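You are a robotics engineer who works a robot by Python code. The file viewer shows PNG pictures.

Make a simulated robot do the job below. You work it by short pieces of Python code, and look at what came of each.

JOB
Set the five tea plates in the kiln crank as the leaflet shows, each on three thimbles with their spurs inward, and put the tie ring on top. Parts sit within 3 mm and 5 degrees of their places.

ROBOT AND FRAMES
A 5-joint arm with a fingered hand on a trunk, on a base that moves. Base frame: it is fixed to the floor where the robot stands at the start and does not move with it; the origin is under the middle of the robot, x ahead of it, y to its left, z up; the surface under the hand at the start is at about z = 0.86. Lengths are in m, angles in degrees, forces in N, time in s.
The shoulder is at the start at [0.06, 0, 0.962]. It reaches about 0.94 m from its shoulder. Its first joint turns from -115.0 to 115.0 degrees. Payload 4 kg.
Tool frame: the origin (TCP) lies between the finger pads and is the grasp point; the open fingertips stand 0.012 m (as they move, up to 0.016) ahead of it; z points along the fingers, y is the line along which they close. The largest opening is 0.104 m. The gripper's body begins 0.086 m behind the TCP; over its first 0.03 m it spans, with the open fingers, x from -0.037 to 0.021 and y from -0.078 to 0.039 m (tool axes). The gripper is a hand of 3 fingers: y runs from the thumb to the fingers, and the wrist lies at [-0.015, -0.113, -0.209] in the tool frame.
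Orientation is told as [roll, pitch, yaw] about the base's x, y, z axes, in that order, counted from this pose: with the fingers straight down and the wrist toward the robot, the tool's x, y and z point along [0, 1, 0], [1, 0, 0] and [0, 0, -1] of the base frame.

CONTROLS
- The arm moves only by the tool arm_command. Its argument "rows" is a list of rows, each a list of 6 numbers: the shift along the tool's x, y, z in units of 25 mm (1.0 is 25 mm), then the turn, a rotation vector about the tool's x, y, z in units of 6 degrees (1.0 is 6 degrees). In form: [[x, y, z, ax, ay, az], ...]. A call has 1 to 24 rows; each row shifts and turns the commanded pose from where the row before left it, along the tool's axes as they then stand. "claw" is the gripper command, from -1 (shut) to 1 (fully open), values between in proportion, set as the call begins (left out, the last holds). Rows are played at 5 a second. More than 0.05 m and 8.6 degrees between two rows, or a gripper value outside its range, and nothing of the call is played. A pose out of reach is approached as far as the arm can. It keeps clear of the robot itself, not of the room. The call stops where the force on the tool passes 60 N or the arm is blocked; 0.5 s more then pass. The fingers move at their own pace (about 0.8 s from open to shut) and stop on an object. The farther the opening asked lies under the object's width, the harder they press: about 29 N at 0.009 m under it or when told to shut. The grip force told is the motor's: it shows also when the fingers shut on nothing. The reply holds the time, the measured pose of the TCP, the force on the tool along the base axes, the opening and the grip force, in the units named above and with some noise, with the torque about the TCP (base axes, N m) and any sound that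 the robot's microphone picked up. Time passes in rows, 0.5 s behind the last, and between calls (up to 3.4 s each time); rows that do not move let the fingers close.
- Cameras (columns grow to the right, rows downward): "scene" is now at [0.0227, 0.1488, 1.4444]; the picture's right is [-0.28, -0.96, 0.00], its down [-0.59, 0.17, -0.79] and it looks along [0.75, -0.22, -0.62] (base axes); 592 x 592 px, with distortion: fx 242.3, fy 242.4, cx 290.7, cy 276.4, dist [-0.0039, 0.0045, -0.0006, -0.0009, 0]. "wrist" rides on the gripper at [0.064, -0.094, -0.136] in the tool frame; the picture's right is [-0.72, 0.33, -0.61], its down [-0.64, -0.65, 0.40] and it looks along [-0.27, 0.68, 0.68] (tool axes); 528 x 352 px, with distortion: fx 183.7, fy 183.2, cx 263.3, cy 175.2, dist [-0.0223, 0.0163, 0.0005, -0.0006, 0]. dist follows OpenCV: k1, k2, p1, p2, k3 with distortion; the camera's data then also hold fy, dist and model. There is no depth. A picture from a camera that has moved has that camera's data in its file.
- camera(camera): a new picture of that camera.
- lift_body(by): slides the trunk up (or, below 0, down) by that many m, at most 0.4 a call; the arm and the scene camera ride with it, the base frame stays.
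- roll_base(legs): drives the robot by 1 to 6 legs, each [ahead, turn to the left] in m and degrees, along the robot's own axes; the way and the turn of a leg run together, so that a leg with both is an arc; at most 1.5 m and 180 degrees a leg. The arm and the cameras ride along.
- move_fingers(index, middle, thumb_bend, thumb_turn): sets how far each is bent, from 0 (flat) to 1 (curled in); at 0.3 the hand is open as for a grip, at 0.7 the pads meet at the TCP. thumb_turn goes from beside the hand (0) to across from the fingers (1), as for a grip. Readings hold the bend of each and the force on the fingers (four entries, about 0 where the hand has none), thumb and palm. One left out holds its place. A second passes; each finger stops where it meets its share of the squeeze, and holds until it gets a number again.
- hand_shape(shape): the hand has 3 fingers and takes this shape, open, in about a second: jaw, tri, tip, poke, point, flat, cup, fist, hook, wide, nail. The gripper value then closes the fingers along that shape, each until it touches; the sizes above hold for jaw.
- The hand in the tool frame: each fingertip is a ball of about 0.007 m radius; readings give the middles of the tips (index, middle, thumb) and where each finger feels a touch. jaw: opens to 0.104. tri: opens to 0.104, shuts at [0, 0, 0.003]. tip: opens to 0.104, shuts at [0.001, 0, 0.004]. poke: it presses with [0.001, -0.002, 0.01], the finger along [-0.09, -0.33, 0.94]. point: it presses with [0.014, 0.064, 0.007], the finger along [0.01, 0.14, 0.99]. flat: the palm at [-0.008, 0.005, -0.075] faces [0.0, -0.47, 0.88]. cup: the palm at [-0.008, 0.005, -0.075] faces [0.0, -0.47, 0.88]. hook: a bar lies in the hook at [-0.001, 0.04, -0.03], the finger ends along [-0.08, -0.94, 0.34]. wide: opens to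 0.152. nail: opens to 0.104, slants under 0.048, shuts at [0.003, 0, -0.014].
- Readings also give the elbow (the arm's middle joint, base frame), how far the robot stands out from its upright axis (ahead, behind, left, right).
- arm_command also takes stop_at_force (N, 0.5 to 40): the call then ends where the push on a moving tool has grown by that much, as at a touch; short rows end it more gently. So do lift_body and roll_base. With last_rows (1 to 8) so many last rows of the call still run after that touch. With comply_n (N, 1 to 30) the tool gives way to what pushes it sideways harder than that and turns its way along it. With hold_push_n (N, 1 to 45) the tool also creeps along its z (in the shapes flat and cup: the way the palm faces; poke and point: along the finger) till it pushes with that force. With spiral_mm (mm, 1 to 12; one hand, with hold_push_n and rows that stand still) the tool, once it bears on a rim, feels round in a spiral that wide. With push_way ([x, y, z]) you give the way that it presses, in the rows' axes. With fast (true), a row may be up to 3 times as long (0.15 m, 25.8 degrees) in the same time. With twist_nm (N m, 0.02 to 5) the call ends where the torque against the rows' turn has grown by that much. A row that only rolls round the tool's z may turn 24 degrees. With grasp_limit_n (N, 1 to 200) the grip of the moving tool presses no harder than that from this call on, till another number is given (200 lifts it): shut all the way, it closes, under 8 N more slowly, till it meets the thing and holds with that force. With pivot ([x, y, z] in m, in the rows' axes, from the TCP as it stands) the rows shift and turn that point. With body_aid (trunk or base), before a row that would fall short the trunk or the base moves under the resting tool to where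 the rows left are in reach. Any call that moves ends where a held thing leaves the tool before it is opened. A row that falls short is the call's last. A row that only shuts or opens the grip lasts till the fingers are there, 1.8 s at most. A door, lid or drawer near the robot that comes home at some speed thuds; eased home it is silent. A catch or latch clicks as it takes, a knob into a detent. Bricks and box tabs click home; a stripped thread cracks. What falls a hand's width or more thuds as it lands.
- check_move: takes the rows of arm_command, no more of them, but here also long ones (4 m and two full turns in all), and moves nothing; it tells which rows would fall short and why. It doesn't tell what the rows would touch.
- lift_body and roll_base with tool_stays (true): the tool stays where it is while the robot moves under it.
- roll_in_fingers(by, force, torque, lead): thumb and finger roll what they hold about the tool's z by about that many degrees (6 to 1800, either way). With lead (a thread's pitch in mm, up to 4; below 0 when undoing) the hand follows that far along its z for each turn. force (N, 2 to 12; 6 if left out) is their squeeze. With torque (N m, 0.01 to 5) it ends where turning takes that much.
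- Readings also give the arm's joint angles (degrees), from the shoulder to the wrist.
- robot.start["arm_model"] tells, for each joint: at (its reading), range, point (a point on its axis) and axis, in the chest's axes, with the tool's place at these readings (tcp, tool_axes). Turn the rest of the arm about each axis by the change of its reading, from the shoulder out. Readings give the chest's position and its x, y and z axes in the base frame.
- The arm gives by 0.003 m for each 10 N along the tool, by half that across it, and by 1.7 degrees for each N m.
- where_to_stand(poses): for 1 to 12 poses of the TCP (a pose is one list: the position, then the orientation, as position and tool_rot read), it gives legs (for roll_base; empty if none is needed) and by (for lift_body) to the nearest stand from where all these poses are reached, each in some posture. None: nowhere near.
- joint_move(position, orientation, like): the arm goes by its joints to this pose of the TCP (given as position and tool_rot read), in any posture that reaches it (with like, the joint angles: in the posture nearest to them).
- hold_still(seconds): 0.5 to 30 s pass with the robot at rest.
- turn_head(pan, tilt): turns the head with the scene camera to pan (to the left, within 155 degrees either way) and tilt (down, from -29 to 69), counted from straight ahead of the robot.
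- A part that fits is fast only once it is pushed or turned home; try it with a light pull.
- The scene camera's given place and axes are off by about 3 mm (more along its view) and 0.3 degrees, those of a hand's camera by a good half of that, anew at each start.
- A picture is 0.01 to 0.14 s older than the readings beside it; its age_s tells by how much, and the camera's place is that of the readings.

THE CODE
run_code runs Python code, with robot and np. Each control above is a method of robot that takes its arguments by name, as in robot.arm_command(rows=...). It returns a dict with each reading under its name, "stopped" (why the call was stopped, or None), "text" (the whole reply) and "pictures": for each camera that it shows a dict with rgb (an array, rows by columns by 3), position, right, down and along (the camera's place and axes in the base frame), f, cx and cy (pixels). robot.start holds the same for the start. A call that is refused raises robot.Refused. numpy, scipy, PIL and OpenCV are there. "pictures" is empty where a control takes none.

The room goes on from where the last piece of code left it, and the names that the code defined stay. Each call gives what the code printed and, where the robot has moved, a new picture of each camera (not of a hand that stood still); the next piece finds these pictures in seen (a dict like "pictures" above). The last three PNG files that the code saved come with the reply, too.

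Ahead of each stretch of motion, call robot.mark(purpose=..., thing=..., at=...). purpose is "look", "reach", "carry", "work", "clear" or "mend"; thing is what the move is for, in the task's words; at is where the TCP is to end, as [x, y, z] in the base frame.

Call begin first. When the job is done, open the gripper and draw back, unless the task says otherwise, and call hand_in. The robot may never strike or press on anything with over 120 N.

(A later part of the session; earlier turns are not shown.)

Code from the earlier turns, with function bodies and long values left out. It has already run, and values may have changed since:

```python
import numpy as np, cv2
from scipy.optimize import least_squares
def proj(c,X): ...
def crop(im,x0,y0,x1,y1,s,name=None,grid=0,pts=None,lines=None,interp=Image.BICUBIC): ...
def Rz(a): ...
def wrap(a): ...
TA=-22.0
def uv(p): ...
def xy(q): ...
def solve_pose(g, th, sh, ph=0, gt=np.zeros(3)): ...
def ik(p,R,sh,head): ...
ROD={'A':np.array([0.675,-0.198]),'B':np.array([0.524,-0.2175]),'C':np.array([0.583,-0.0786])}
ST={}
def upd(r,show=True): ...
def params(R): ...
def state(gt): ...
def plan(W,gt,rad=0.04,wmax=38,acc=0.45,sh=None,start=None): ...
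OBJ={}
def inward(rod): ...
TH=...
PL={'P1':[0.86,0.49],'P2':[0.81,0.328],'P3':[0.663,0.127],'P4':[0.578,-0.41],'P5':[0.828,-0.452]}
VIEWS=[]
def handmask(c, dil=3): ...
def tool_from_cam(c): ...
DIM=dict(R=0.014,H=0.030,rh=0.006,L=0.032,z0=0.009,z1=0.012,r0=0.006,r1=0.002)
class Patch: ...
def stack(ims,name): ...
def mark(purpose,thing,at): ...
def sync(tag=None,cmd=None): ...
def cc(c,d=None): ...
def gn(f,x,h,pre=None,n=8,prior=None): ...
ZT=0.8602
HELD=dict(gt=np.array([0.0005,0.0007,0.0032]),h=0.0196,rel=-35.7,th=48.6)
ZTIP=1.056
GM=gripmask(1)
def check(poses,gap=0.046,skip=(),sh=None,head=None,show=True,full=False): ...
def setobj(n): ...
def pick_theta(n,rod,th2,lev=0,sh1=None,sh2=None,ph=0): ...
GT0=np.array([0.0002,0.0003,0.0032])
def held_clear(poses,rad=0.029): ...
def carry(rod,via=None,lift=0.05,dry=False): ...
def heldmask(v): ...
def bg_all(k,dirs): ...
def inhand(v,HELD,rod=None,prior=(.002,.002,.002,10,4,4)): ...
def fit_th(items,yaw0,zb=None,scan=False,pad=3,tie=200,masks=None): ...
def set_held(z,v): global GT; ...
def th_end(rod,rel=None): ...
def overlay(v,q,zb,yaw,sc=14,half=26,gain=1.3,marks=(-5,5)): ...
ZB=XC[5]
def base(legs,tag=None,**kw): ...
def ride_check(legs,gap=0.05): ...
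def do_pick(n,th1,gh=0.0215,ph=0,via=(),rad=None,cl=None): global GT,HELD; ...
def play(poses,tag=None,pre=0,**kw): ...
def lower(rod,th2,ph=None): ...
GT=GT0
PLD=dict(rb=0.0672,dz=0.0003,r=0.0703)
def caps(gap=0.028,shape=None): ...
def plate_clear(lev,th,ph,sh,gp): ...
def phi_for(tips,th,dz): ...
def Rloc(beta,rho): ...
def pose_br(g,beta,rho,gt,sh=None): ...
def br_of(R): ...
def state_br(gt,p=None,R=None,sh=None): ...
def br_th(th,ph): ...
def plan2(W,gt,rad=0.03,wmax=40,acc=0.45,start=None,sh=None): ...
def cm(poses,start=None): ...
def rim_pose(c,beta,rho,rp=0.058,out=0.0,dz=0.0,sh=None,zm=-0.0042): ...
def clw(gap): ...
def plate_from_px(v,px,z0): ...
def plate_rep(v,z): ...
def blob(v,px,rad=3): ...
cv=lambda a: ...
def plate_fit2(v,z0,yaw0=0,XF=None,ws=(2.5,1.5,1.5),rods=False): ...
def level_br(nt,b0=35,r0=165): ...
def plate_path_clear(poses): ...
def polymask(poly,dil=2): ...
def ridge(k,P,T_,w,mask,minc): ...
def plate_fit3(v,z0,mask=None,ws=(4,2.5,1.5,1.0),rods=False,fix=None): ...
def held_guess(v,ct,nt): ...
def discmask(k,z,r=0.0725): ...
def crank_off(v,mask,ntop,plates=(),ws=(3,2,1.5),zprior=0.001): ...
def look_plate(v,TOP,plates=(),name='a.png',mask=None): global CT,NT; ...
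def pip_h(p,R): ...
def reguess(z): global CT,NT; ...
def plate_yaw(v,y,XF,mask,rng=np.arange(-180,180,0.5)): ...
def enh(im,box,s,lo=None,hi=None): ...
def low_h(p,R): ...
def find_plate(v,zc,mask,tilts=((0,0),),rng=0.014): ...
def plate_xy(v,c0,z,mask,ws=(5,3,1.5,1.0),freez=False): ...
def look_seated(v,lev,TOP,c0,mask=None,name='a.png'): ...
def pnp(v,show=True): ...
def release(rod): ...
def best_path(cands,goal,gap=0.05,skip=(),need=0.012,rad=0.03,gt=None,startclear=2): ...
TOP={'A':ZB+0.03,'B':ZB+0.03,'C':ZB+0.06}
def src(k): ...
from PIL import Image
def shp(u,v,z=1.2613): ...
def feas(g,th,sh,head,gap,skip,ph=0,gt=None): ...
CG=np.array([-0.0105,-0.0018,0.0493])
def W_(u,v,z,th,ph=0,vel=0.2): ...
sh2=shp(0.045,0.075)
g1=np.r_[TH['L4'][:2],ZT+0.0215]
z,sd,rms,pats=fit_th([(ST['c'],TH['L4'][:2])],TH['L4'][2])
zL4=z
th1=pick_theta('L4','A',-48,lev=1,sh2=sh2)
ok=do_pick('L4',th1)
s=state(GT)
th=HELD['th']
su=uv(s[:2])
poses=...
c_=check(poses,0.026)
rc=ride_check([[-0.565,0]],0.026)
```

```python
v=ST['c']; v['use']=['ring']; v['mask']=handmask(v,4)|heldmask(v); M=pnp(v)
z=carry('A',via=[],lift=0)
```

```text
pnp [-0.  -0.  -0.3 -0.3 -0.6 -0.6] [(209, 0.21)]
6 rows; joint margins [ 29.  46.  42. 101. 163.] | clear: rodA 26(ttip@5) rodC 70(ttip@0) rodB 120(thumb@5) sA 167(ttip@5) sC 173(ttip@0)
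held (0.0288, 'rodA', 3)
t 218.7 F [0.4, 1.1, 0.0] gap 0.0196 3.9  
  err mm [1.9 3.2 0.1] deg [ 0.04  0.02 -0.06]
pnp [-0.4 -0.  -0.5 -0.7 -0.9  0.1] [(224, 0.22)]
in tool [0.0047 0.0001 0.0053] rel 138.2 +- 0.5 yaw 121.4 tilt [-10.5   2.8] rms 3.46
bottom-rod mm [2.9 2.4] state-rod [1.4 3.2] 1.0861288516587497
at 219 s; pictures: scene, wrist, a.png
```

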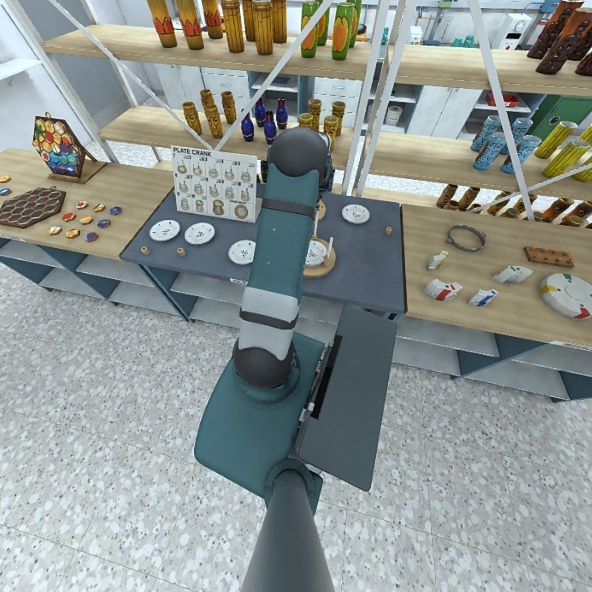

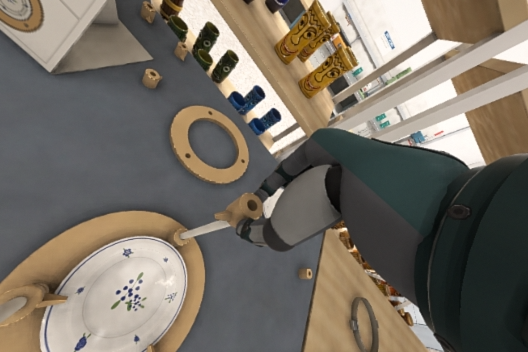

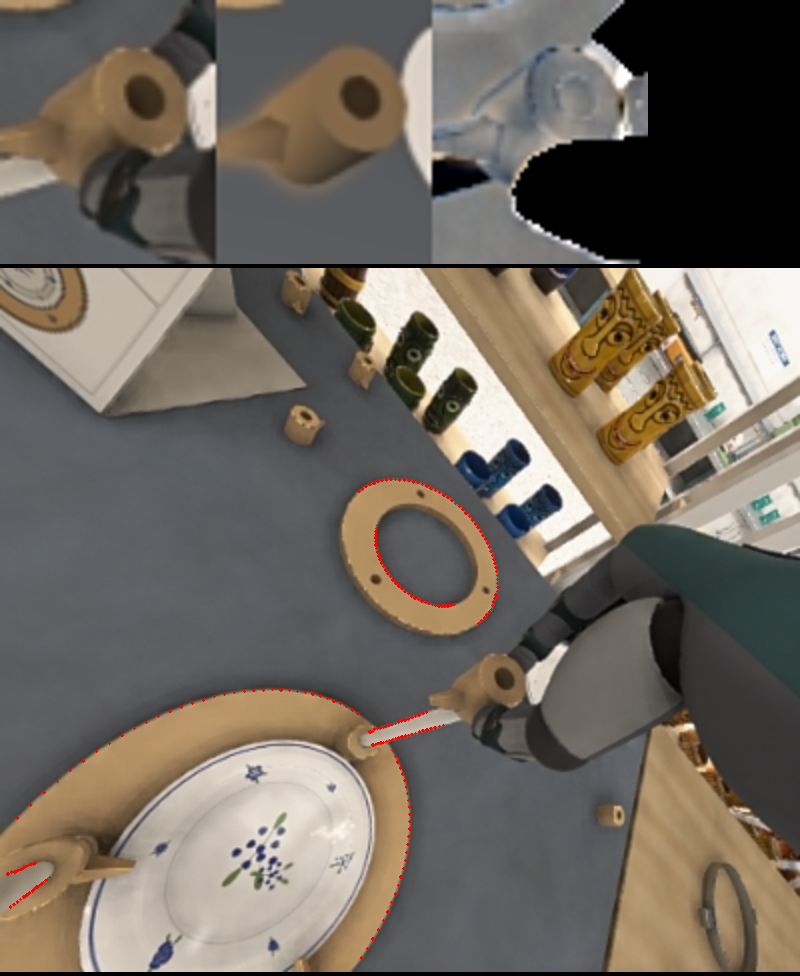

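```python
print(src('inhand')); v=ST['c']; print(ST['r']['fingertips'],ST['r']['touch'],ST['r']['finger forces'])
H2=dict(HELD); H2['gt']=np.array([0.0045,0,0.0032]); H2['rel']=138
z,pt,pz=inhand(v,H2); print(z,pz,((np.array(pz[:2])-ROD['A'])*1000).round(1),((np.array(z[:2])-ROD['A'])*1000).round(1))
vs=[x for x in VIEWS if x.get('tag') in('gripL4','upL4','backA1','overA')][-4:]
stack([pt.show(),np.hstack([np.array(crop(np.clip(x['rgb']*1.3,0,255),208,185,278,240,5,grid=10)) for x in vs])],'a.png')
```

```text
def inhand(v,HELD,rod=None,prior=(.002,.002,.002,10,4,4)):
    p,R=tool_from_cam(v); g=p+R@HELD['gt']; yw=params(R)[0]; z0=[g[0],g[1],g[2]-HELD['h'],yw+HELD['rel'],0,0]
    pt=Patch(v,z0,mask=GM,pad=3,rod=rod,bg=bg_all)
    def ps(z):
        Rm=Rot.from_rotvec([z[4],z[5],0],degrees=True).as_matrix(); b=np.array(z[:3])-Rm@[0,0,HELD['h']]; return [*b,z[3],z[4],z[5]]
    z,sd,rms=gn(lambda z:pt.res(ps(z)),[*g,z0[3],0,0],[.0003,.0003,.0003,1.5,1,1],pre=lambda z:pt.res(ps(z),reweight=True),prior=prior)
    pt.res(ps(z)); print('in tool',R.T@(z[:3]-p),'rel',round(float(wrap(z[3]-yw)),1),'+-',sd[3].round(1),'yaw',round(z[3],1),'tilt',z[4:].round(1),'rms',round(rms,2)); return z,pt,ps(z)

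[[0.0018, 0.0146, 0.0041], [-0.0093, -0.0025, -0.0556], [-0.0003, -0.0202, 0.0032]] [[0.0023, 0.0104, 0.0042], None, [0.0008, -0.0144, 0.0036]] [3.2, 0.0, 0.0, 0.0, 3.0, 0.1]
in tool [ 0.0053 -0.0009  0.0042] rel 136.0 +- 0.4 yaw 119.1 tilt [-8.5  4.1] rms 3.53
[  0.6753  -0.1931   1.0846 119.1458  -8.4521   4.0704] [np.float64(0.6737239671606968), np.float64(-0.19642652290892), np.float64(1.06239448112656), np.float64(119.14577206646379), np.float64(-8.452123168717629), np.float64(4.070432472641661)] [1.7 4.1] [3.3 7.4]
at 219 s; pictures: a.png
```

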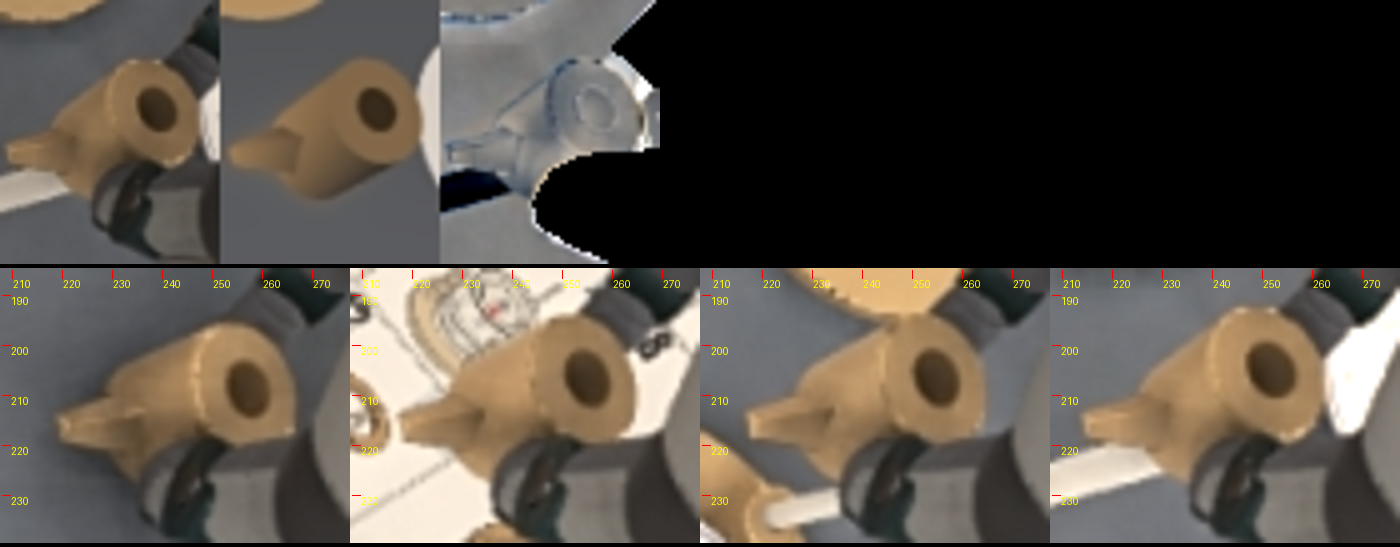

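```python
def thread2(rod,th2,z,pz,fz=4.5,gain=0.8,recentre=True):
    """threading for a thimble that hangs tilted: bottom hole first, then pinch centre onto the rod"""
    global GT
    q=ROD[rod].copy(); th,ph=HELD['th'],HELD['ph']; set_held(z,ST['c']); s=state(GT); top=DIM['H']-HELD['h']; h=HELD['h']
    db=np.array(z[:2])-np.array(pz[:2]); qa=s[:2]+gain*(q+db-s[:2]); e=qa-q-db
    z1=ZTIP-top-0.005
    W=[[*qa,ZTIP+h+0.003,th,ph,0.03],[*qa,ZTIP+h-0.004,th,ph,0.025],[*(q+e),ZTIP+h-0.013,th,ph,0.025],[*(q+e),z1,th,ph,0.025],[*q,z1-0.008,th2,ph,0.025]]
    poses=plan(W,GT,rad=[0.003,0.002,0.002,0.006,0],wmax=25); c_=check(poses,0.026,skip=['rod'+rod,'s'+rod]); assert c_[0]>0.002 and c_[1]>0.5
    r=play(poses+[poses[-1]]*2,'piv'+rod,stop_at_force=fz); v=ST['c']; v['use']=[n for n in('ring','P5','P4') if n in OBJ]; v['mask']=handmask(v,4)|heldmask(v); M=pnp(v)
    s=state(GT); print('state-rod',((s[:2]-q)*1000).round(1),s[2:],'ff',r['finger forces'],r['fingertips'],'yaw err by rel',round(float(wrap(params(ST['R'])[0]+HELD['rel']-inward(rod))),1))
    z,pt,pz=inhand(v,HELD,rod=[q[0],q[1],0.0049,ZTIP],prior=(.001,.001,.002,10,1,1)); print('yaw err',round(float(wrap(z[3]-inward(rod))),1),'off',((z[:2]-q)*1000).round(1))
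    stack([pt.show(),overlay(v,z[:2],z[2]-HELD['h'],inward(rod),gain=1.5)],'a.png'); return z
zz=z.copy(); zz[:2]=ROD['A']+[0.0030,0.0068]; pzz=np.array(pz); pzz[:2]=ROD['A']+[0.0022,0.0034]
HELD['rel']=136.0
z=thread2('A',th_end('A'),zz,pzz)
```

```text
held [ 0.0045 -0.001   0.0028] 0.024 136.0
21 rows; joint margins [ 29.  58.  42.  91. 113.] | clear: rodA 15(mid@20) rodC 49(cam@20) rodB 91(thumb@20) sC 143(cam@20) sB 143(thumb@20)
t 223.5 F [2.73, -1.35, -0.05] gap 0.0188 5.1  
  err mm [ 0.6 -1.8  0.3] deg [-0.25  0.05  0.09]
pnp [-0.6 -0.1  0.2  0.5  1.6  0.7] [(290, 0.18)]
state-rod [ 0.  -1.9] [  1.0378 -44.9783   0.2105] ff [4.8, 0.0, 0.0, 0.0, 2.8, 0.1] [[-0.0003, 0.0152, 0.0041], [-0.0081, -0.0046, -0.0546], [-0.0005, -0.0186, 0.0033]] yaw err by rel -0.1
in tool [ 0.0025  0.0002 -0.001 ] rel 144.9 +- 0.7 yaw 166.5 tilt [-1.7 -0.4] rms 4.71
yaw err 8.8 off [ 0.6 -0.2]
at 224 s; pictures: scene, wrist, a.png
```

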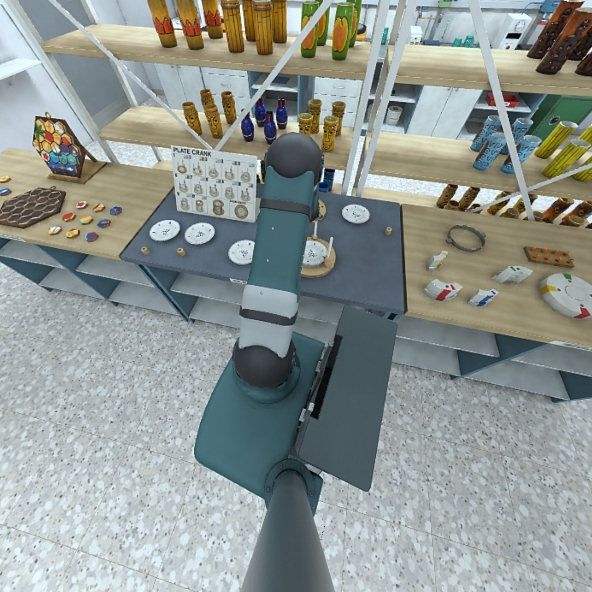

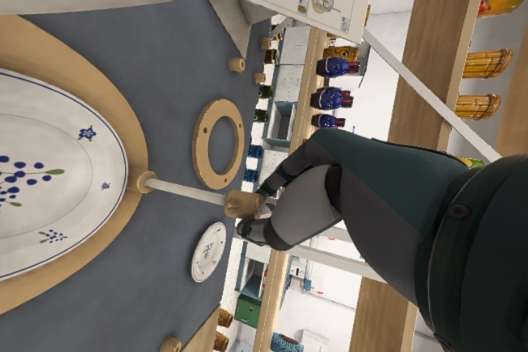

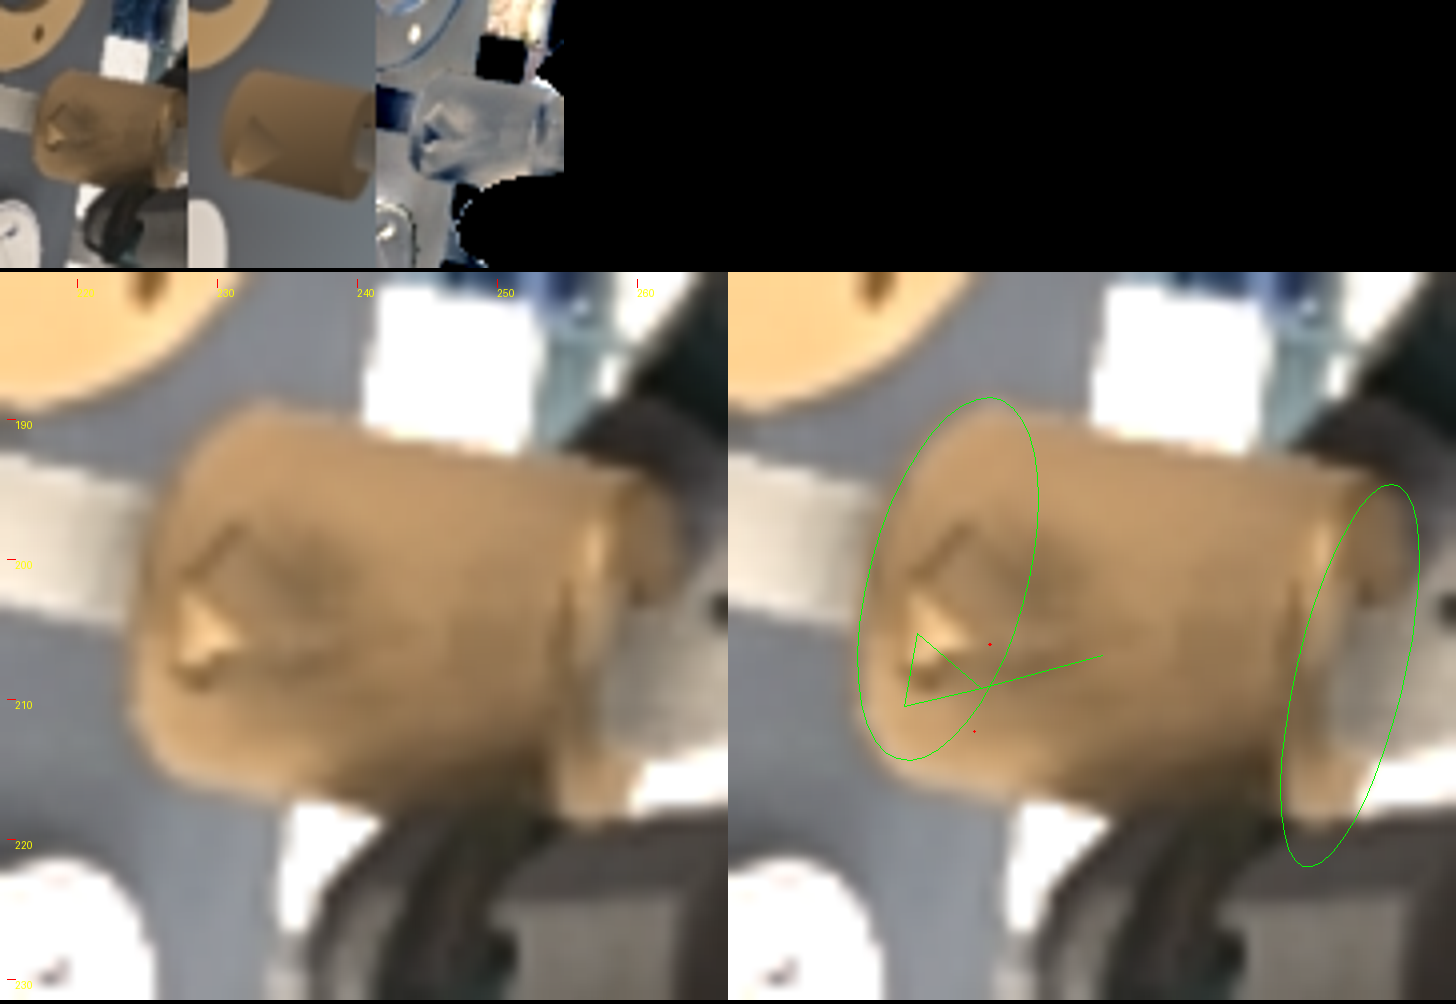

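```python
v=ST['c']; q=ROD['A']; k=cc(v); p,R=tool_from_cam(v); print(params(R), 'inward',inward('A'))
res=[]
for y0 in (-8,-4,0):
    zb0=z[2]-HELD['h']-0.0008
    pt=Patch(v,[q[0],q[1],zb0,inward('A')+y0,0,0],mask=GM,pad=3,rod=[q[0],q[1],0.0049,ZTIP],bg=bg_all)
    zf,sd,rms=gn(lambda y:pt.res(list(y)),[q[0],q[1],zb0,inward('A')+y0,0,0],[.0003,.0003,.0003,1.5,1,1],pre=lambda y:pt.res(list(y),reweight=True),prior=(.001,.001,.002,3,1.5,1.5))
    pt.res(list(zf)); print(((zf[:2]-q)*1000).round(1),zf[2].round(4),round(float(wrap(zf[3]-inward('A'))),1),zf[4:].round(1),round(rms,2)); res.append(pt.show())
# manual: spur end face centre and body axis
tipc=np.array([229.1,205.2]); 
for zb in (zf[2]-0.001,zf[2],zf[2]+0.001):
    f_l=lambda a:proj(k,np.array([[DIM['L'],0,(2*DIM['z1']+DIM['t1'])/3]])@Rz(inward('A')+a).T+np.r_[q,zb])[0]
    s_=least_squares(lambda a:f_l(a[0])-tipc,[0.]); print(zb,s_.x,s_.fun)
stack([np.hstack([np.array(x) for x in res[:2]]),overlay(v,q,zf[2],inward('A'),gain=1.5)],'a.png')
```

```text
(np.float64(21.60939603069188), np.float64(-44.9783021095769), np.float64(0.21045025916711682)) inward 157.69738788543935
[ 0.1 -0.6] 1.0184 -5.6 [-2.6 -0.6] 4.69
[-0.1 -0.5] 1.0186 -5.4 [-2.7 -0.6] 4.69
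[-0.3 -0.3] 1.0191 -5.3 [-2.7 -1. ] 4.69
1.018090184136195 [-5.2675] [0.6954 0.1522]
1.0190901841361948 [-5.3163] [1.8169 0.3975]
1.0200901841361947 [-5.3654] [2.943  0.6435]
at 224 s; pictures: a.png
```

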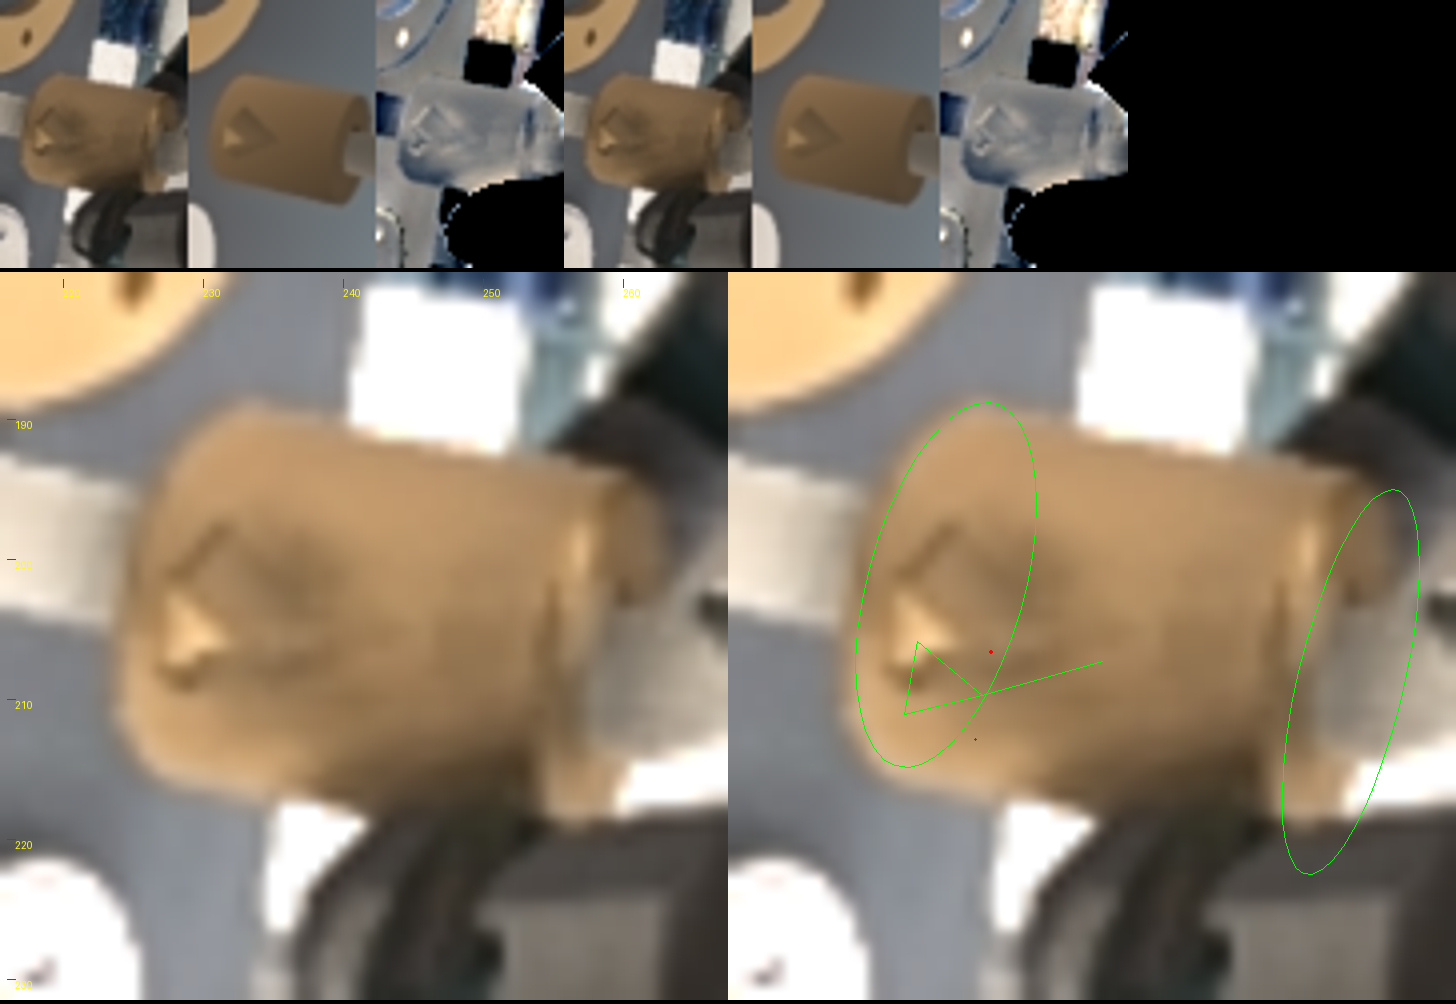

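```python
set_held(np.array([q[0],q[1],1.0180+HELD['h'],inward('A')-5.2]),v); th2=th_end('A'); print(th2,HELD)
z=lower('A',th2)
```

```text
held [ 0.0038 -0.0003 -0.0004] 0.0225 130.9
-57.05184082748183 {'n': 'L4', 'gt': array([ 0.0038, -0.0003, -0.0004]), 'h': np.float64(0.022507554887025272), 'rel': 130.8879918547475, 'th': -5.547641412291161, 'ph': 0, 'rel0': 133.05569095908567}
8 rows; joint margins [ 32.  62.  40.  68. 103.] | clear: rodA 7(mid@1) rodC 10(flange@6) sC 45(cam@7) crank 52(ttip@7) rodB 53(wrist@7)
t 225.5 F [2.6, -0.4, 1.3] gap 0.019 4.1  
  err mm [ 0.2 -0.2  0.4] deg [ 0.11 -0.05 -0.03]
t 227.2 F [2.6, -0.4, -0.3] gap 0.0171 3.5 STOP stopped in row 5: the force on the tool changed by as much as was aske 
  err mm [ 0.  -0.2  3.4] deg [ 0.02 -0.17  0.  ]
pnp [-0.2 -0.2  0.3  0.4  0.8  0.9] [(197, 0.45)]
seat: state-rod [-0.2 -0.4] z-zs mm -1.3 [-57.0699  -0.1243] yaw err by rel 0.1
A off mm [0.1 0.3] zb 0.9125 yaw err 1.5 +- 0.7 tilt [-0.3 -0.4] rms 5.36
at 227 s; pictures: scene, wrist, a.png
```

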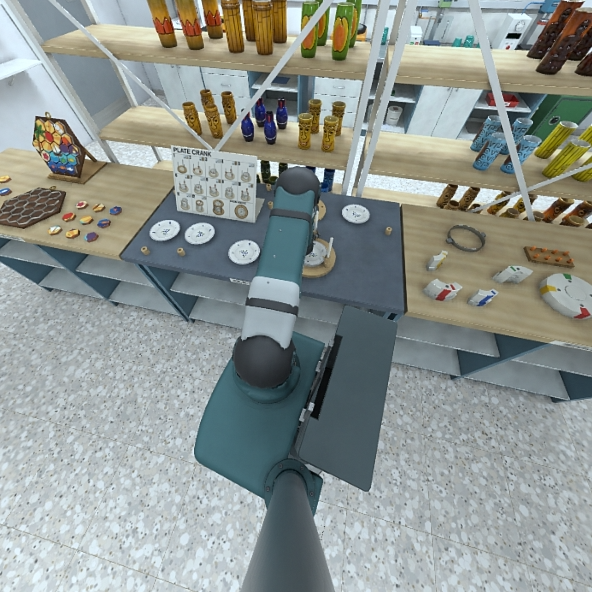

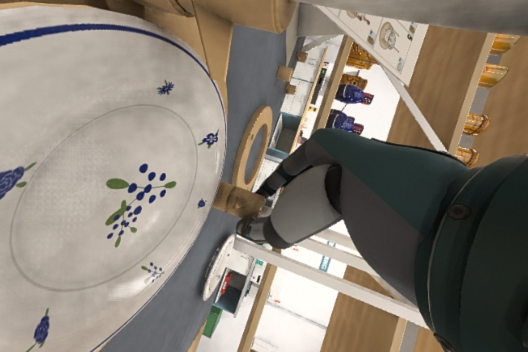

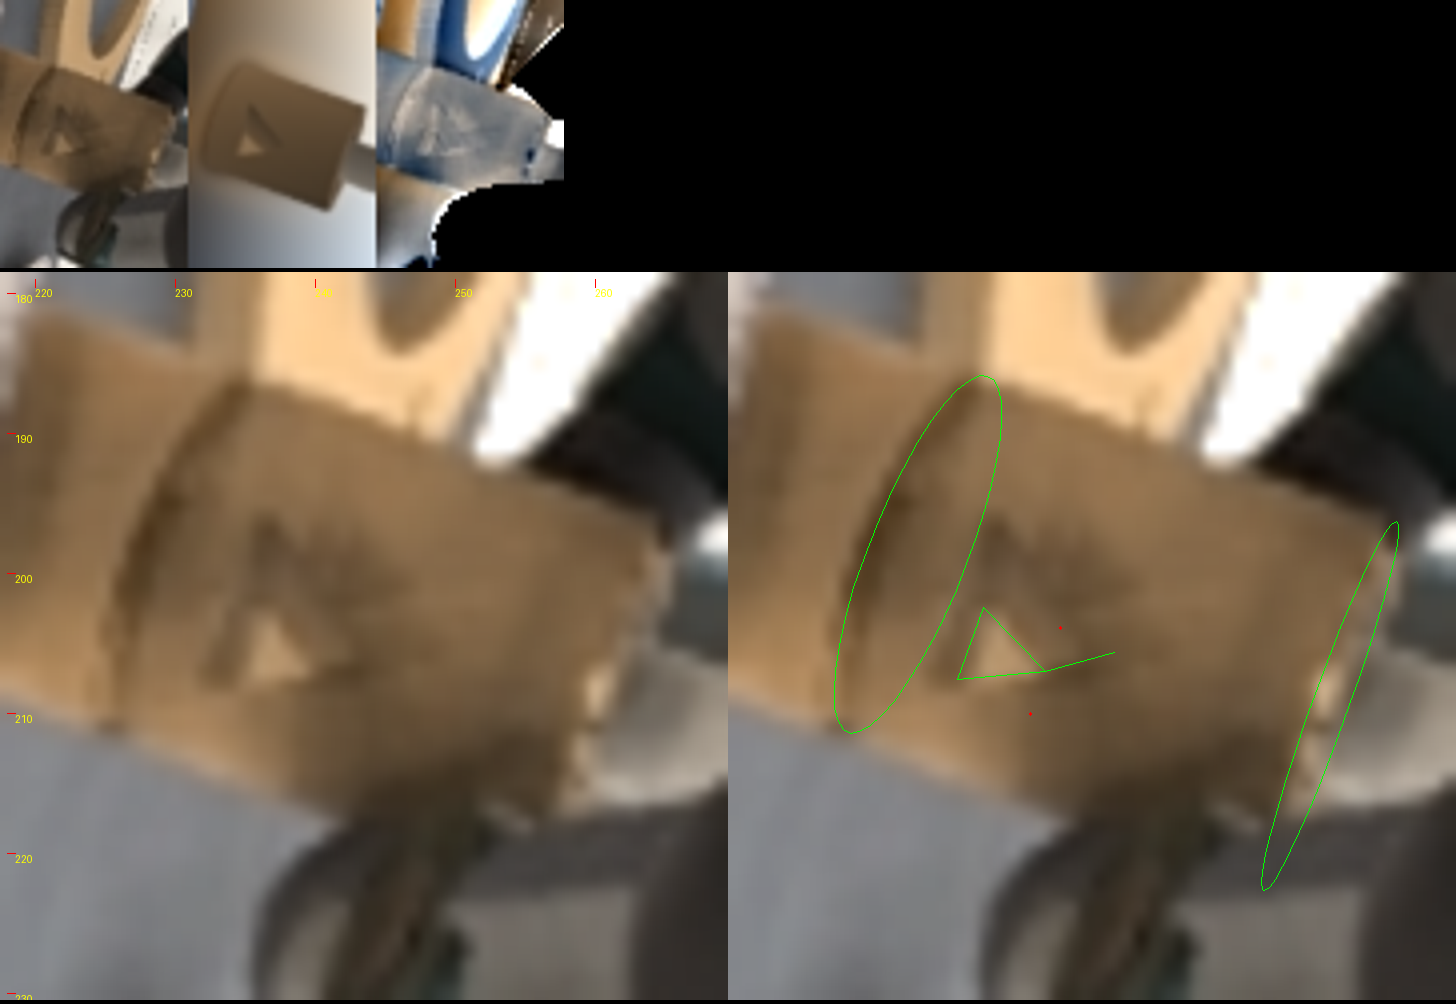

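```python
release('A'); TOP['A']=ZB+0.06
v=ST['c']; v['use']=['ring','P5']; v['mask']=handmask(v,4); M=pnp(v)
stack([overlay(v,ROD['A'],ZB+0.03,inward('A'),gain=1.5)],'a.png')
print(v.keys())
for i in list(range(27,60)):
    x=VIEWS[i]; p,R=tool_from_cam(x); print(i,x['tag'],'uv',uv(p[:2]).round(4),round(p[2]-ZT,4),np.round(params(R),1),'tips',np.round(np.array(x['tips'])*1000).astype(int).tolist(), 'h',[round(((p+R@np.array(t))[2]-ZT)*1000,1) for t in x['tips']])
print(PLD)
```

```text
gap 0.0497 [0.0, 0.0, 0.0, 0.1, 0.0, 0.0]
pnp [-0.7 -0.3  0.2  0.3  0.1 -0.3] [(173, 0.39)]
dict_keys(['position', 'right', 'down', 'along', 'f', 'cx', 'cy', 'fy', 'dist', 'model', 'age_s', 'rgb', 'tag', 'p', 'R', 'tips', 'log', 'lev', 'cmd', 'objs', 'raw', 'src', 'fused', 'use', 'mask', 'nodisc'])
27 preP4 uv [ 0.6082 -0.1369] 0.1313 [-68.9  14.1   0.1] tips [[6, 81, -14], [-11, 82, -12], [-1, -82, -13]] h [np.float64(146.0), np.float64(140.1), np.float64(144.1)]
28 hovP4 uv [ 0.6896 -0.1597] 0.0213 [-68.3  14.8   0.1] tips [[6, 82, -14], [-11, 83, -13], [0, -83, -15]] h [np.float64(36.4), np.float64(30.9), np.float64(35.7)]
29 atP4 uv [ 0.6914 -0.159 ] 0.0014 [-69.5  15.9   0.2] tips [[6, 82, -14], [-11, 83, -13], [0, -83, -15]] h [np.float64(16.4), np.float64(10.6), np.float64(15.8)]
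30 gripP4 uv [ 0.689  -0.1649] 0.003 [-69.7  16.3  -1.4] tips [[6, 78, -10], [-10, 76, -5], [0, -84, -14]] h [np.float64(16.2), np.float64(7.0), np.float64(14.4)]
31 atP4b uv [ 0.6876 -0.1603] 0.0025 [-70.1  16.1   0.6] tips [[5, 83, -13], [-11, 84, -15], [0, -84, -16]] h [np.float64(15.9), np.float64(12.7), np.float64(18.6)]
32 gripP4b uv [ 0.6881 -0.1582] 0.0028 [-70.4  16.    1.4] tips [[6, 86, -17], [-11, 85, -14], [-10, -68, -3]] h [np.float64(18.6), np.float64(11.1), np.float64(4.4)]
33 liftP4 uv [ 0.6877 -0.1605] 0.0215 [-70.2  16.1   0.7] tips [[5, 83, -15], [-10, 83, -14], [-16, -50, 2]] h [np.float64(36.1), np.float64(31.3), np.float64(15.8)]
34 rock uv [ 0.6908 -0.1628] 0.0181 [-70.9  12.9   9.8] tips [[6, 83, -14], [-12, 83, -14], [-16, -48, 2]] h [np.float64(18.6), np.float64(14.7), np.float64(21.0)]
35 thumbopen uv [ 0.691  -0.1628] 0.0151 [-70.9  12.9   9.7] tips [[6, 82, -14], [-12, 83, -14], [-7, -71, -4]] h [np.float64(15.9), np.float64(11.9), np.float64(28.8)]
36 atP4c uv [ 0.6901 -0.164 ] 0.0051 [-66.8  12.1   3.8] tips [[6, 83, -15], [-12, 83, -14], [10, -74, -4]] h [np.float64(15.5), np.float64(10.7), np.float64(16.6)]
37 P4c3a uv [ 0.6899 -0.163 ] 0.0068 [-66.9  12.2   4.2] tips [[6, 86, -17], [-11, 85, -14], [5, -62, 2]] h [np.float64(18.3), np.float64(11.6), np.float64(10.7)]
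38 P4c3b uv [ 0.69   -0.1626] 0.0066 [-66.9  12.2   4.2] tips [[6, 86, -17], [-12, 84, -15], [7, -62, 0]] h [np.float64(18.1), np.float64(12.2), np.float64(12.4)]
39 P4c3c uv [ 0.6897 -0.1624] 0.0071 [-66.9  12.2   4.2] tips [[5, 86, -17], [-12, 86, -14], [4, -62, 0]] h [np.float64(18.7), np.float64(12.2), np.float64(12.2)]
40 P4l3 uv [ 0.6893 -0.1629] 0.0122 [-88.9  14.2   8.1] tips [[4, 86, -17], [-13, 84, -13], [3, -61, 1]] h [np.float64(17.2), np.float64(9.4), np.float64(20.7)]
41 P4l3 uv [ 0.6893 -0.1629] 0.0122 [-66.9  12.2   4.1] tips [[4, 86, -17], [-13, 84, -13], [3, -61, 1]] h [np.float64(23.3), np.float64(15.8), np.float64(16.3)]
42 P4edge uv [ 0.4629 -0.1707] 0.0109 [-80.   12.3   3.9] tips [[5, 87, -17], [-13, 85, -13], [3, -61, 1]] h [np.float64(22.3), np.float64(14.4), np.float64(14.9)]
43 P4free uv [ 0.4662 -0.1763] 0.0094 [-80.   12.1   4.1] tips [[6, 82, -15], [-12, 84, -13], [0, -84, -16]] h [np.float64(19.5), np.float64(13.4), np.float64(30.6)]
44 lifted uv [ 0.4657 -0.1775] 0.3082 [-80.1  12.    4. ] tips [[6, 82, -14], [-13, 83, -13], [0, -84, -15]] h [np.float64(316.7), np.float64(312.5), np.float64(328.5)]
45 P4rim uv [ 0.4074 -0.1639] 0.0133 [142.2  17.3  71. ] tips [[6, 27, 4], [-11, 27, 3], [0, -28, 3]] h [np.float64(-12.8), np.float64(-14.3), np.float64(38.9)]
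46 P4pinch uv [ 0.4075 -0.1649] 0.0143 [142.1  17.3  71.2] tips [[6, 6, 5], [-9, 5, 3], [0, -7, 2]] h [np.float64(7.6), np.float64(7.5), np.float64(20.4)]
47 P4up uv [ 0.4255 -0.1641] 0.0588 [156.6  30.3  76.5] tips [[6, 5, 3], [-8, 7, 3], [-1, -6, 2]] h [np.float64(54.1), np.float64(50.5), np.float64(64.5)]
48 P4hold uv [ 0.4255 -0.1641] 0.0587 [156.6  30.3  76.5] tips [[6, 5, 3], [-11, 7, 3], [-1, -6, 2]] h [np.float64(54.0), np.float64(49.8), np.float64(64.4)]
49 P4down uv [ 0.4013 -0.1653] 0.0146 [138.1  13.   66.4] tips [[6, 6, 4], [-15, 6, 4], [1, -6, 2]] h [np.float64(7.9), np.float64(6.0), np.float64(19.5)]
50 P4open uv [ 0.402  -0.1655] 0.0394 [137.3  12.1  65.9] tips [[6, 53, 2], [-9, 45, 4], [-1, -49, 3]] h [np.float64(-9.2), np.float64(-4.1), np.float64(82.7)]
51 th85 uv [ 0.4019 -0.1654] 0.0392 [137.3  12.2  65.9] tips [[6, 47, 4], [-11, 47, 5], [9, 18, -11]] h [np.float64(-5.1), np.float64(-6.3), np.float64(28.0)]
52 P4g2a uv [ 0.4177 -0.1755] 0.0343 [137.   12.1  66.3] tips [[6, 47, 4], [-11, 47, 5], [9, 18, -11]] h [np.float64(-10.1), np.float64(-11.3), np.float64(23.0)]
53 P4g2b uv [ 0.4173 -0.176 ] 0.0341 [137.1  12.1  66.3] tips [[8, 26, 6], [-10, 24, 5], [5, 14, -10]] h [np.float64(8.8), np.float64(9.9), np.float64(25.0)]
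54 P4g2c uv [ 0.4179 -0.177 ] 0.0561 [138.3  13.3  67.2] tips [[8, 26, 6], [-11, 23, 3], [5, 15, -8]] h [np.float64(30.7), np.float64(32.8), np.float64(45.3)]
55 P4g2d uv [ 0.455  -0.1519] 0.0909 [168.2  32.7  69.2] tips [[8, 26, 6], [-11, 23, 3], [6, 14, -8]] h [np.float64(66.6), np.float64(66.4), np.float64(80.9)]
56 P4over uv [0.5598 0.0529] 0.235 [-162.3   34.6   69.4] tips [[8, 26, 6], [-11, 22, 4], [6, 14, -8]] h [np.float64(210.8), np.float64(211.0), np.float64(224.9)]
57 P4low uv [0.5588 0.0546] 0.0806 [-155.2   41.    70. ] tips [[8, 26, 6], [-11, 22, 4], [6, 14, -8]] h [np.float64(56.7), np.float64(56.4), np.float64(70.4)]
58 P4seat uv [0.5611 0.0546] 0.0674 [-162.5   33.1   67.7] tips [[8, 26, 6], [-11, 25, 5], [6, 16, -9]] h [np.float64(43.4), np.float64(40.3), np.float64(56.9)]
59 P4rel uv [0.5613 0.0541] 0.0675 [-162.9   32.6   67.4] tips [[7, 24, 4], [-10, 23, 3], [0, -19, 4]] h [np.float64(45.6), np.float64(42.8), np.float64(83.6)]
{'rb': 0.0669, 'dz': -0.0007, 'r': 0.0703}
at 228 s; pictures: scene, wrist, a.png
```

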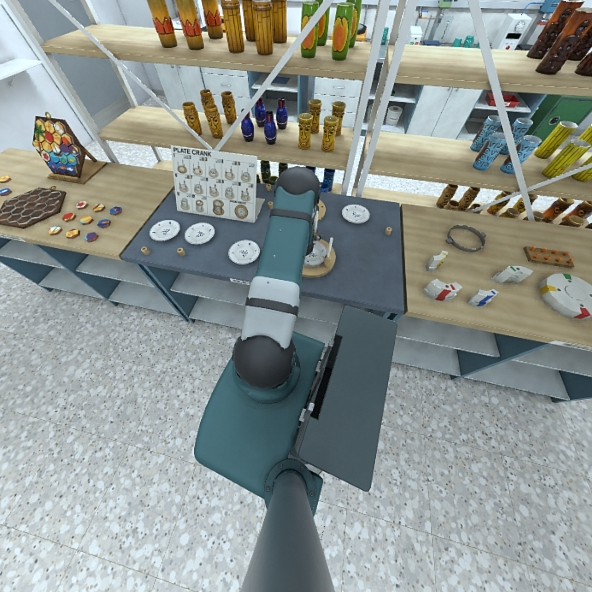

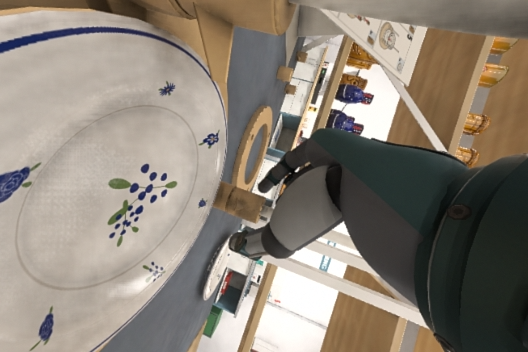

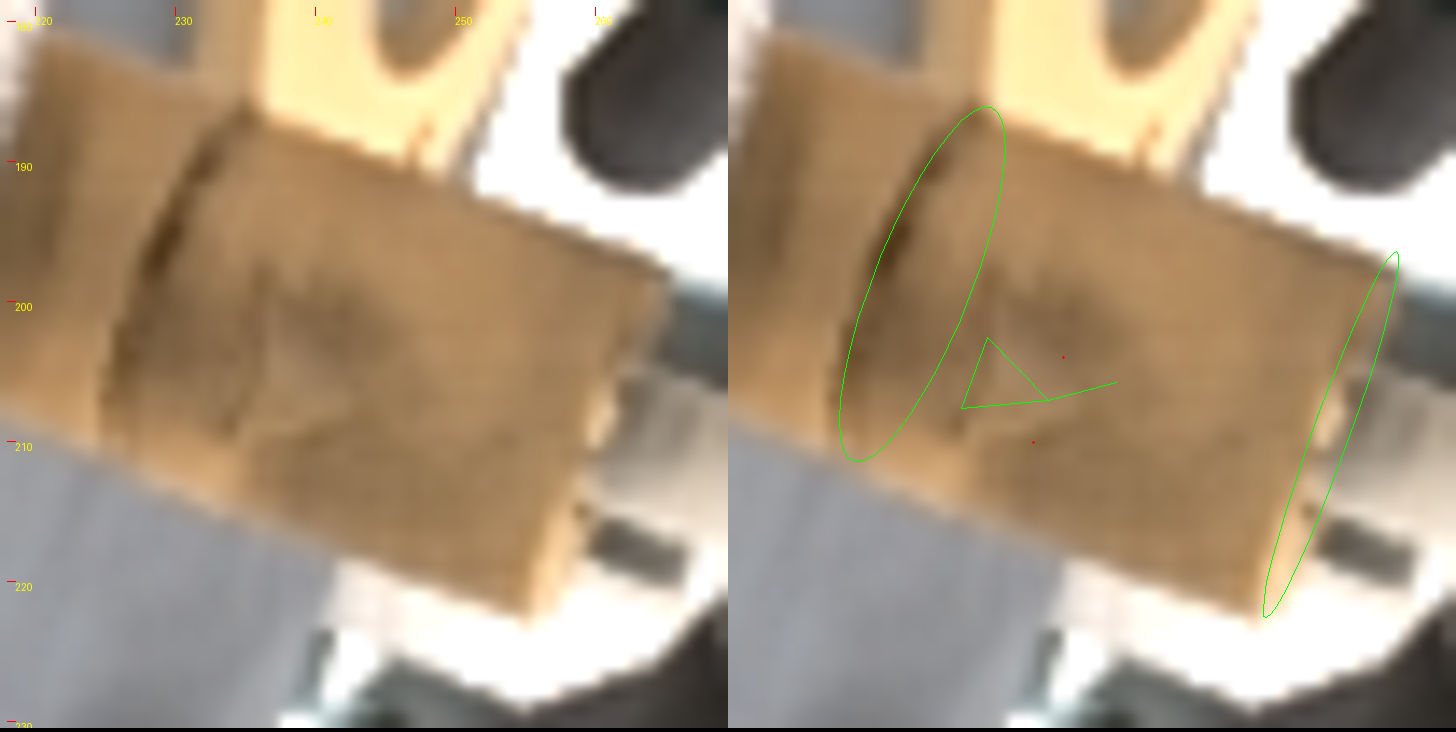

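```python
OBJ['sA']=(ROD['A'].copy(),0.014,ZB+0.06)
# refine plate P3 from earlier wrist views
for tg_ in ('outB1',):
    x=[w for w in VIEWS if w.get('tag')==tg_][-1]
    y,q_,pts=plate_xy(x,np.array(PL['P3']),ZT+0.0151,handmask(x,4),freez=False); print(tg_,uv(y[:2]),y[2]-ZT,q_)
x=VIEWS[52]; p_,R_=tool_from_cam(x); print('P4 grip: z azimuth',np.degrees(np.arctan2(R_[1,2],R_[0,2]))-TA,'tips uv',[uv((p_+R_@np.array(t))[:2]).round(4) for t in x['tips']],'plate',uv((p_+R_@CG)[:2]),(p_+R_@CG)[2]-ZT)
for vv in (0.25,0.27,0.29,0.311):
    p_,R_,az=pose_br(np.r_[xy([0.461,vv]),ZT+0.0151],30,170,CG); k_=ik(p_,R_,ST['sh'],ST['head'])
    print(vv,'az',round(az-TA,1),'z az',round(np.degrees(np.arctan2(R_[1,2],R_[0,2]))-TA,1),[uv((p_+R_@np.array(t))[:2]).round(4) for t in x['tips']],k_['q'].round(0))
TW=np.array([[0.006,0.082,-0.014],[-0.012,0.083,-0.013],[0,-0.084,-0.015]])
s=state(GT0); su=uv(s[:2]); print(s,su)
cands=[]
for du in (-0.005,0,0.008):
  for dv in (0,0.006,0.012):
    for th in (-55,-45):
      for th3 in (-45,-30):
        cands.append([W_(su[0]+du,su[1]+dv,s[2]+0.04,th,0,0.12),W_(su[0]+du,su[1]+dv+0.005,1.085,th3,0,0.2),W_(0.64,0.2,1.10,-10,2,0.24)])
mv=best_path(cands,[W_(0.565,0.352,0.955,12,4,0.24)],skip=['sA'],need=0.008); print(check(mv,0.05))
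```

```text
outB1 [0.5715 0.3641] 0.015097092768088682 (111, 84, np.float64(0.168))
P4 grip: z azimuth -34.1215354336038 tips uv [array([ 0.4001, -0.1762]), array([ 0.4097, -0.1621]), array([ 0.3975, -0.1748])] plate [ 0.4615 -0.1923] 0.015709842858014356
0.25 az 20.9 z az 27.5 [array([0.4177, 0.2035]), array([0.4098, 0.2187]), array([0.4152, 0.202 ])] [ 60.  54.   0. 139.   0. -43. 170.]
0.27 az 23.3 z az 29.8 [array([0.4197, 0.2218]), array([0.4111, 0.2366]), array([0.4172, 0.2201])] [ 57.  53.   0. 138.   0. -41. 170.]
0.29 az 25.6 z az 32.1 [array([0.4216, 0.2402]), array([0.4125, 0.2546]), array([0.4193, 0.2384])] [ 55.  53.   0. 137.   0. -40. 170.]
0.311 az 27.9 z az 34.4 [array([0.4237, 0.2597]), array([0.4139, 0.2737]), array([0.4214, 0.2578])] [ 53.  53.   0. 135.   0. -38. 170.]
[  0.6734  -0.2043   0.9343 -56.9735  -0.1163] [0.7009 0.0628]
best 10.6 ('rodC', 'flange') 15 rows [([0.696, 0.063], [0.974, -55.0, 0.0]), ([0.696, 0.068], [1.085, -30.0, 0.0]), ([0.64, 0.2], [1.1, -10.0, 2.0])]
15 rows; joint margins [ 32.  51.  41.  68. 104.] | clear: sA 9(ftip@0) rodC 11(flange@0) rodA 11(mid@3) sC 47(cam@0) crank 53(ttip@0)
(np.float64(0.008691332817957836), np.float64(31.657791209550282))
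at 228 s; pictures: none, as the robot has not moved
```

```python
PL['P3']=list(xy([0.5715,0.3641]))
GPC=np.array([-0.0055,0.0,-0.008])   # plate centre (blue-line height) in the tool while the open hand straddles it
def span_pose(c,dz=0.0,th=12.2,ph=4.2,hm=0.0135,gt=GPC):
    g=np.r_[c[:2],ZT+0.015]; p,R,yw,al=solve_pose(g,th,ST['sh'],ph,gt); h=(p+R@TW[1])[2]-ZT
    return np.r_[c[:2],g[2]+hm-h+dz]
g=span_pose(PL['P3']); p_,R_,yw,al=solve_pose(g,12.2,ST['sh'],4.2,GPC); print(g[2]-ZT,p_[2]-ZT,[round((p_+R_@t)[2]-ZT,4) for t in TW],yw-TA)
gh=p_+R_@GT0+[0,0,0.04]
mv=best_path(cands,[[*gh[:2],gh[2]+0.05,12.2,4.2,0.24],[*gh,12.2,4.2,0.15]],skip=['sA'],need=0.008); c_=check(mv,0.05); assert c_[0]>0.006
mark('reach','tea plate',p_); play(mv,'hovP3')
r=robot.hand_shape(shape='wide'); upd(r); ST['shape']='wide'; sync('wideP3'); ST['ptips']=np.array(r['fingertips']); print(r['fingertips'],r['bend'])
v=ST['c']; y,q_,pts=plate_xy(v,np.array(PL['P3']),ZT+0.0151,handmask(v,4)); print(uv(y[:2]),q_)
stack([np.array(crop(v['rgb'],0,0,528,352,2,pts=pts))],'a.png')
```

```text
0.016074737566248887 0.009435574427080429 [np.float64(0.0183), np.float64(0.0135), np.float64(0.0302)] 8.868423227573413
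best 10.4 ('rodC', 'flange') 16 rows [([0.696, 0.069], [0.974, -45.0, 0.0]), ([0.696, 0.074], [1.085, -30.0, 0.0]), ([0.64, 0.2], [1.1, -10.0, 2.0])]
16 rows; joint margins [ 32.  51.  43.  70. 105.] | clear: sA 10(ftip@0) rodC 10(flange@0) rodA 12(mid@2) P3 19(ftip@15) table 36(ftip@15)
t 232.1 F [0.1, -0.7, -0.5] gap 0.0498 0.0  
  err mm [ 2.  -0.3 -1.1] deg [-0.06  0.24  0.11]
t 233.0 stop None p [0.67, 0.13, 0.9096] [12.0, 4.4, -13.1] F [0.0, -0.4, 0.7] [-0.01, -0.02, -0.04] gap 0.1497 0.0
[[0.0053, 0.0821, -0.0133], [-0.0112, 0.0809, -0.0128], [0.0, -0.0815, -0.0137]] [0.15, 0.17, 0.0, 1.0]
[0.5715 0.3641] (72, 50, np.float64(0.046))
at 233 s; pictures: scene, wrist, a.png
```

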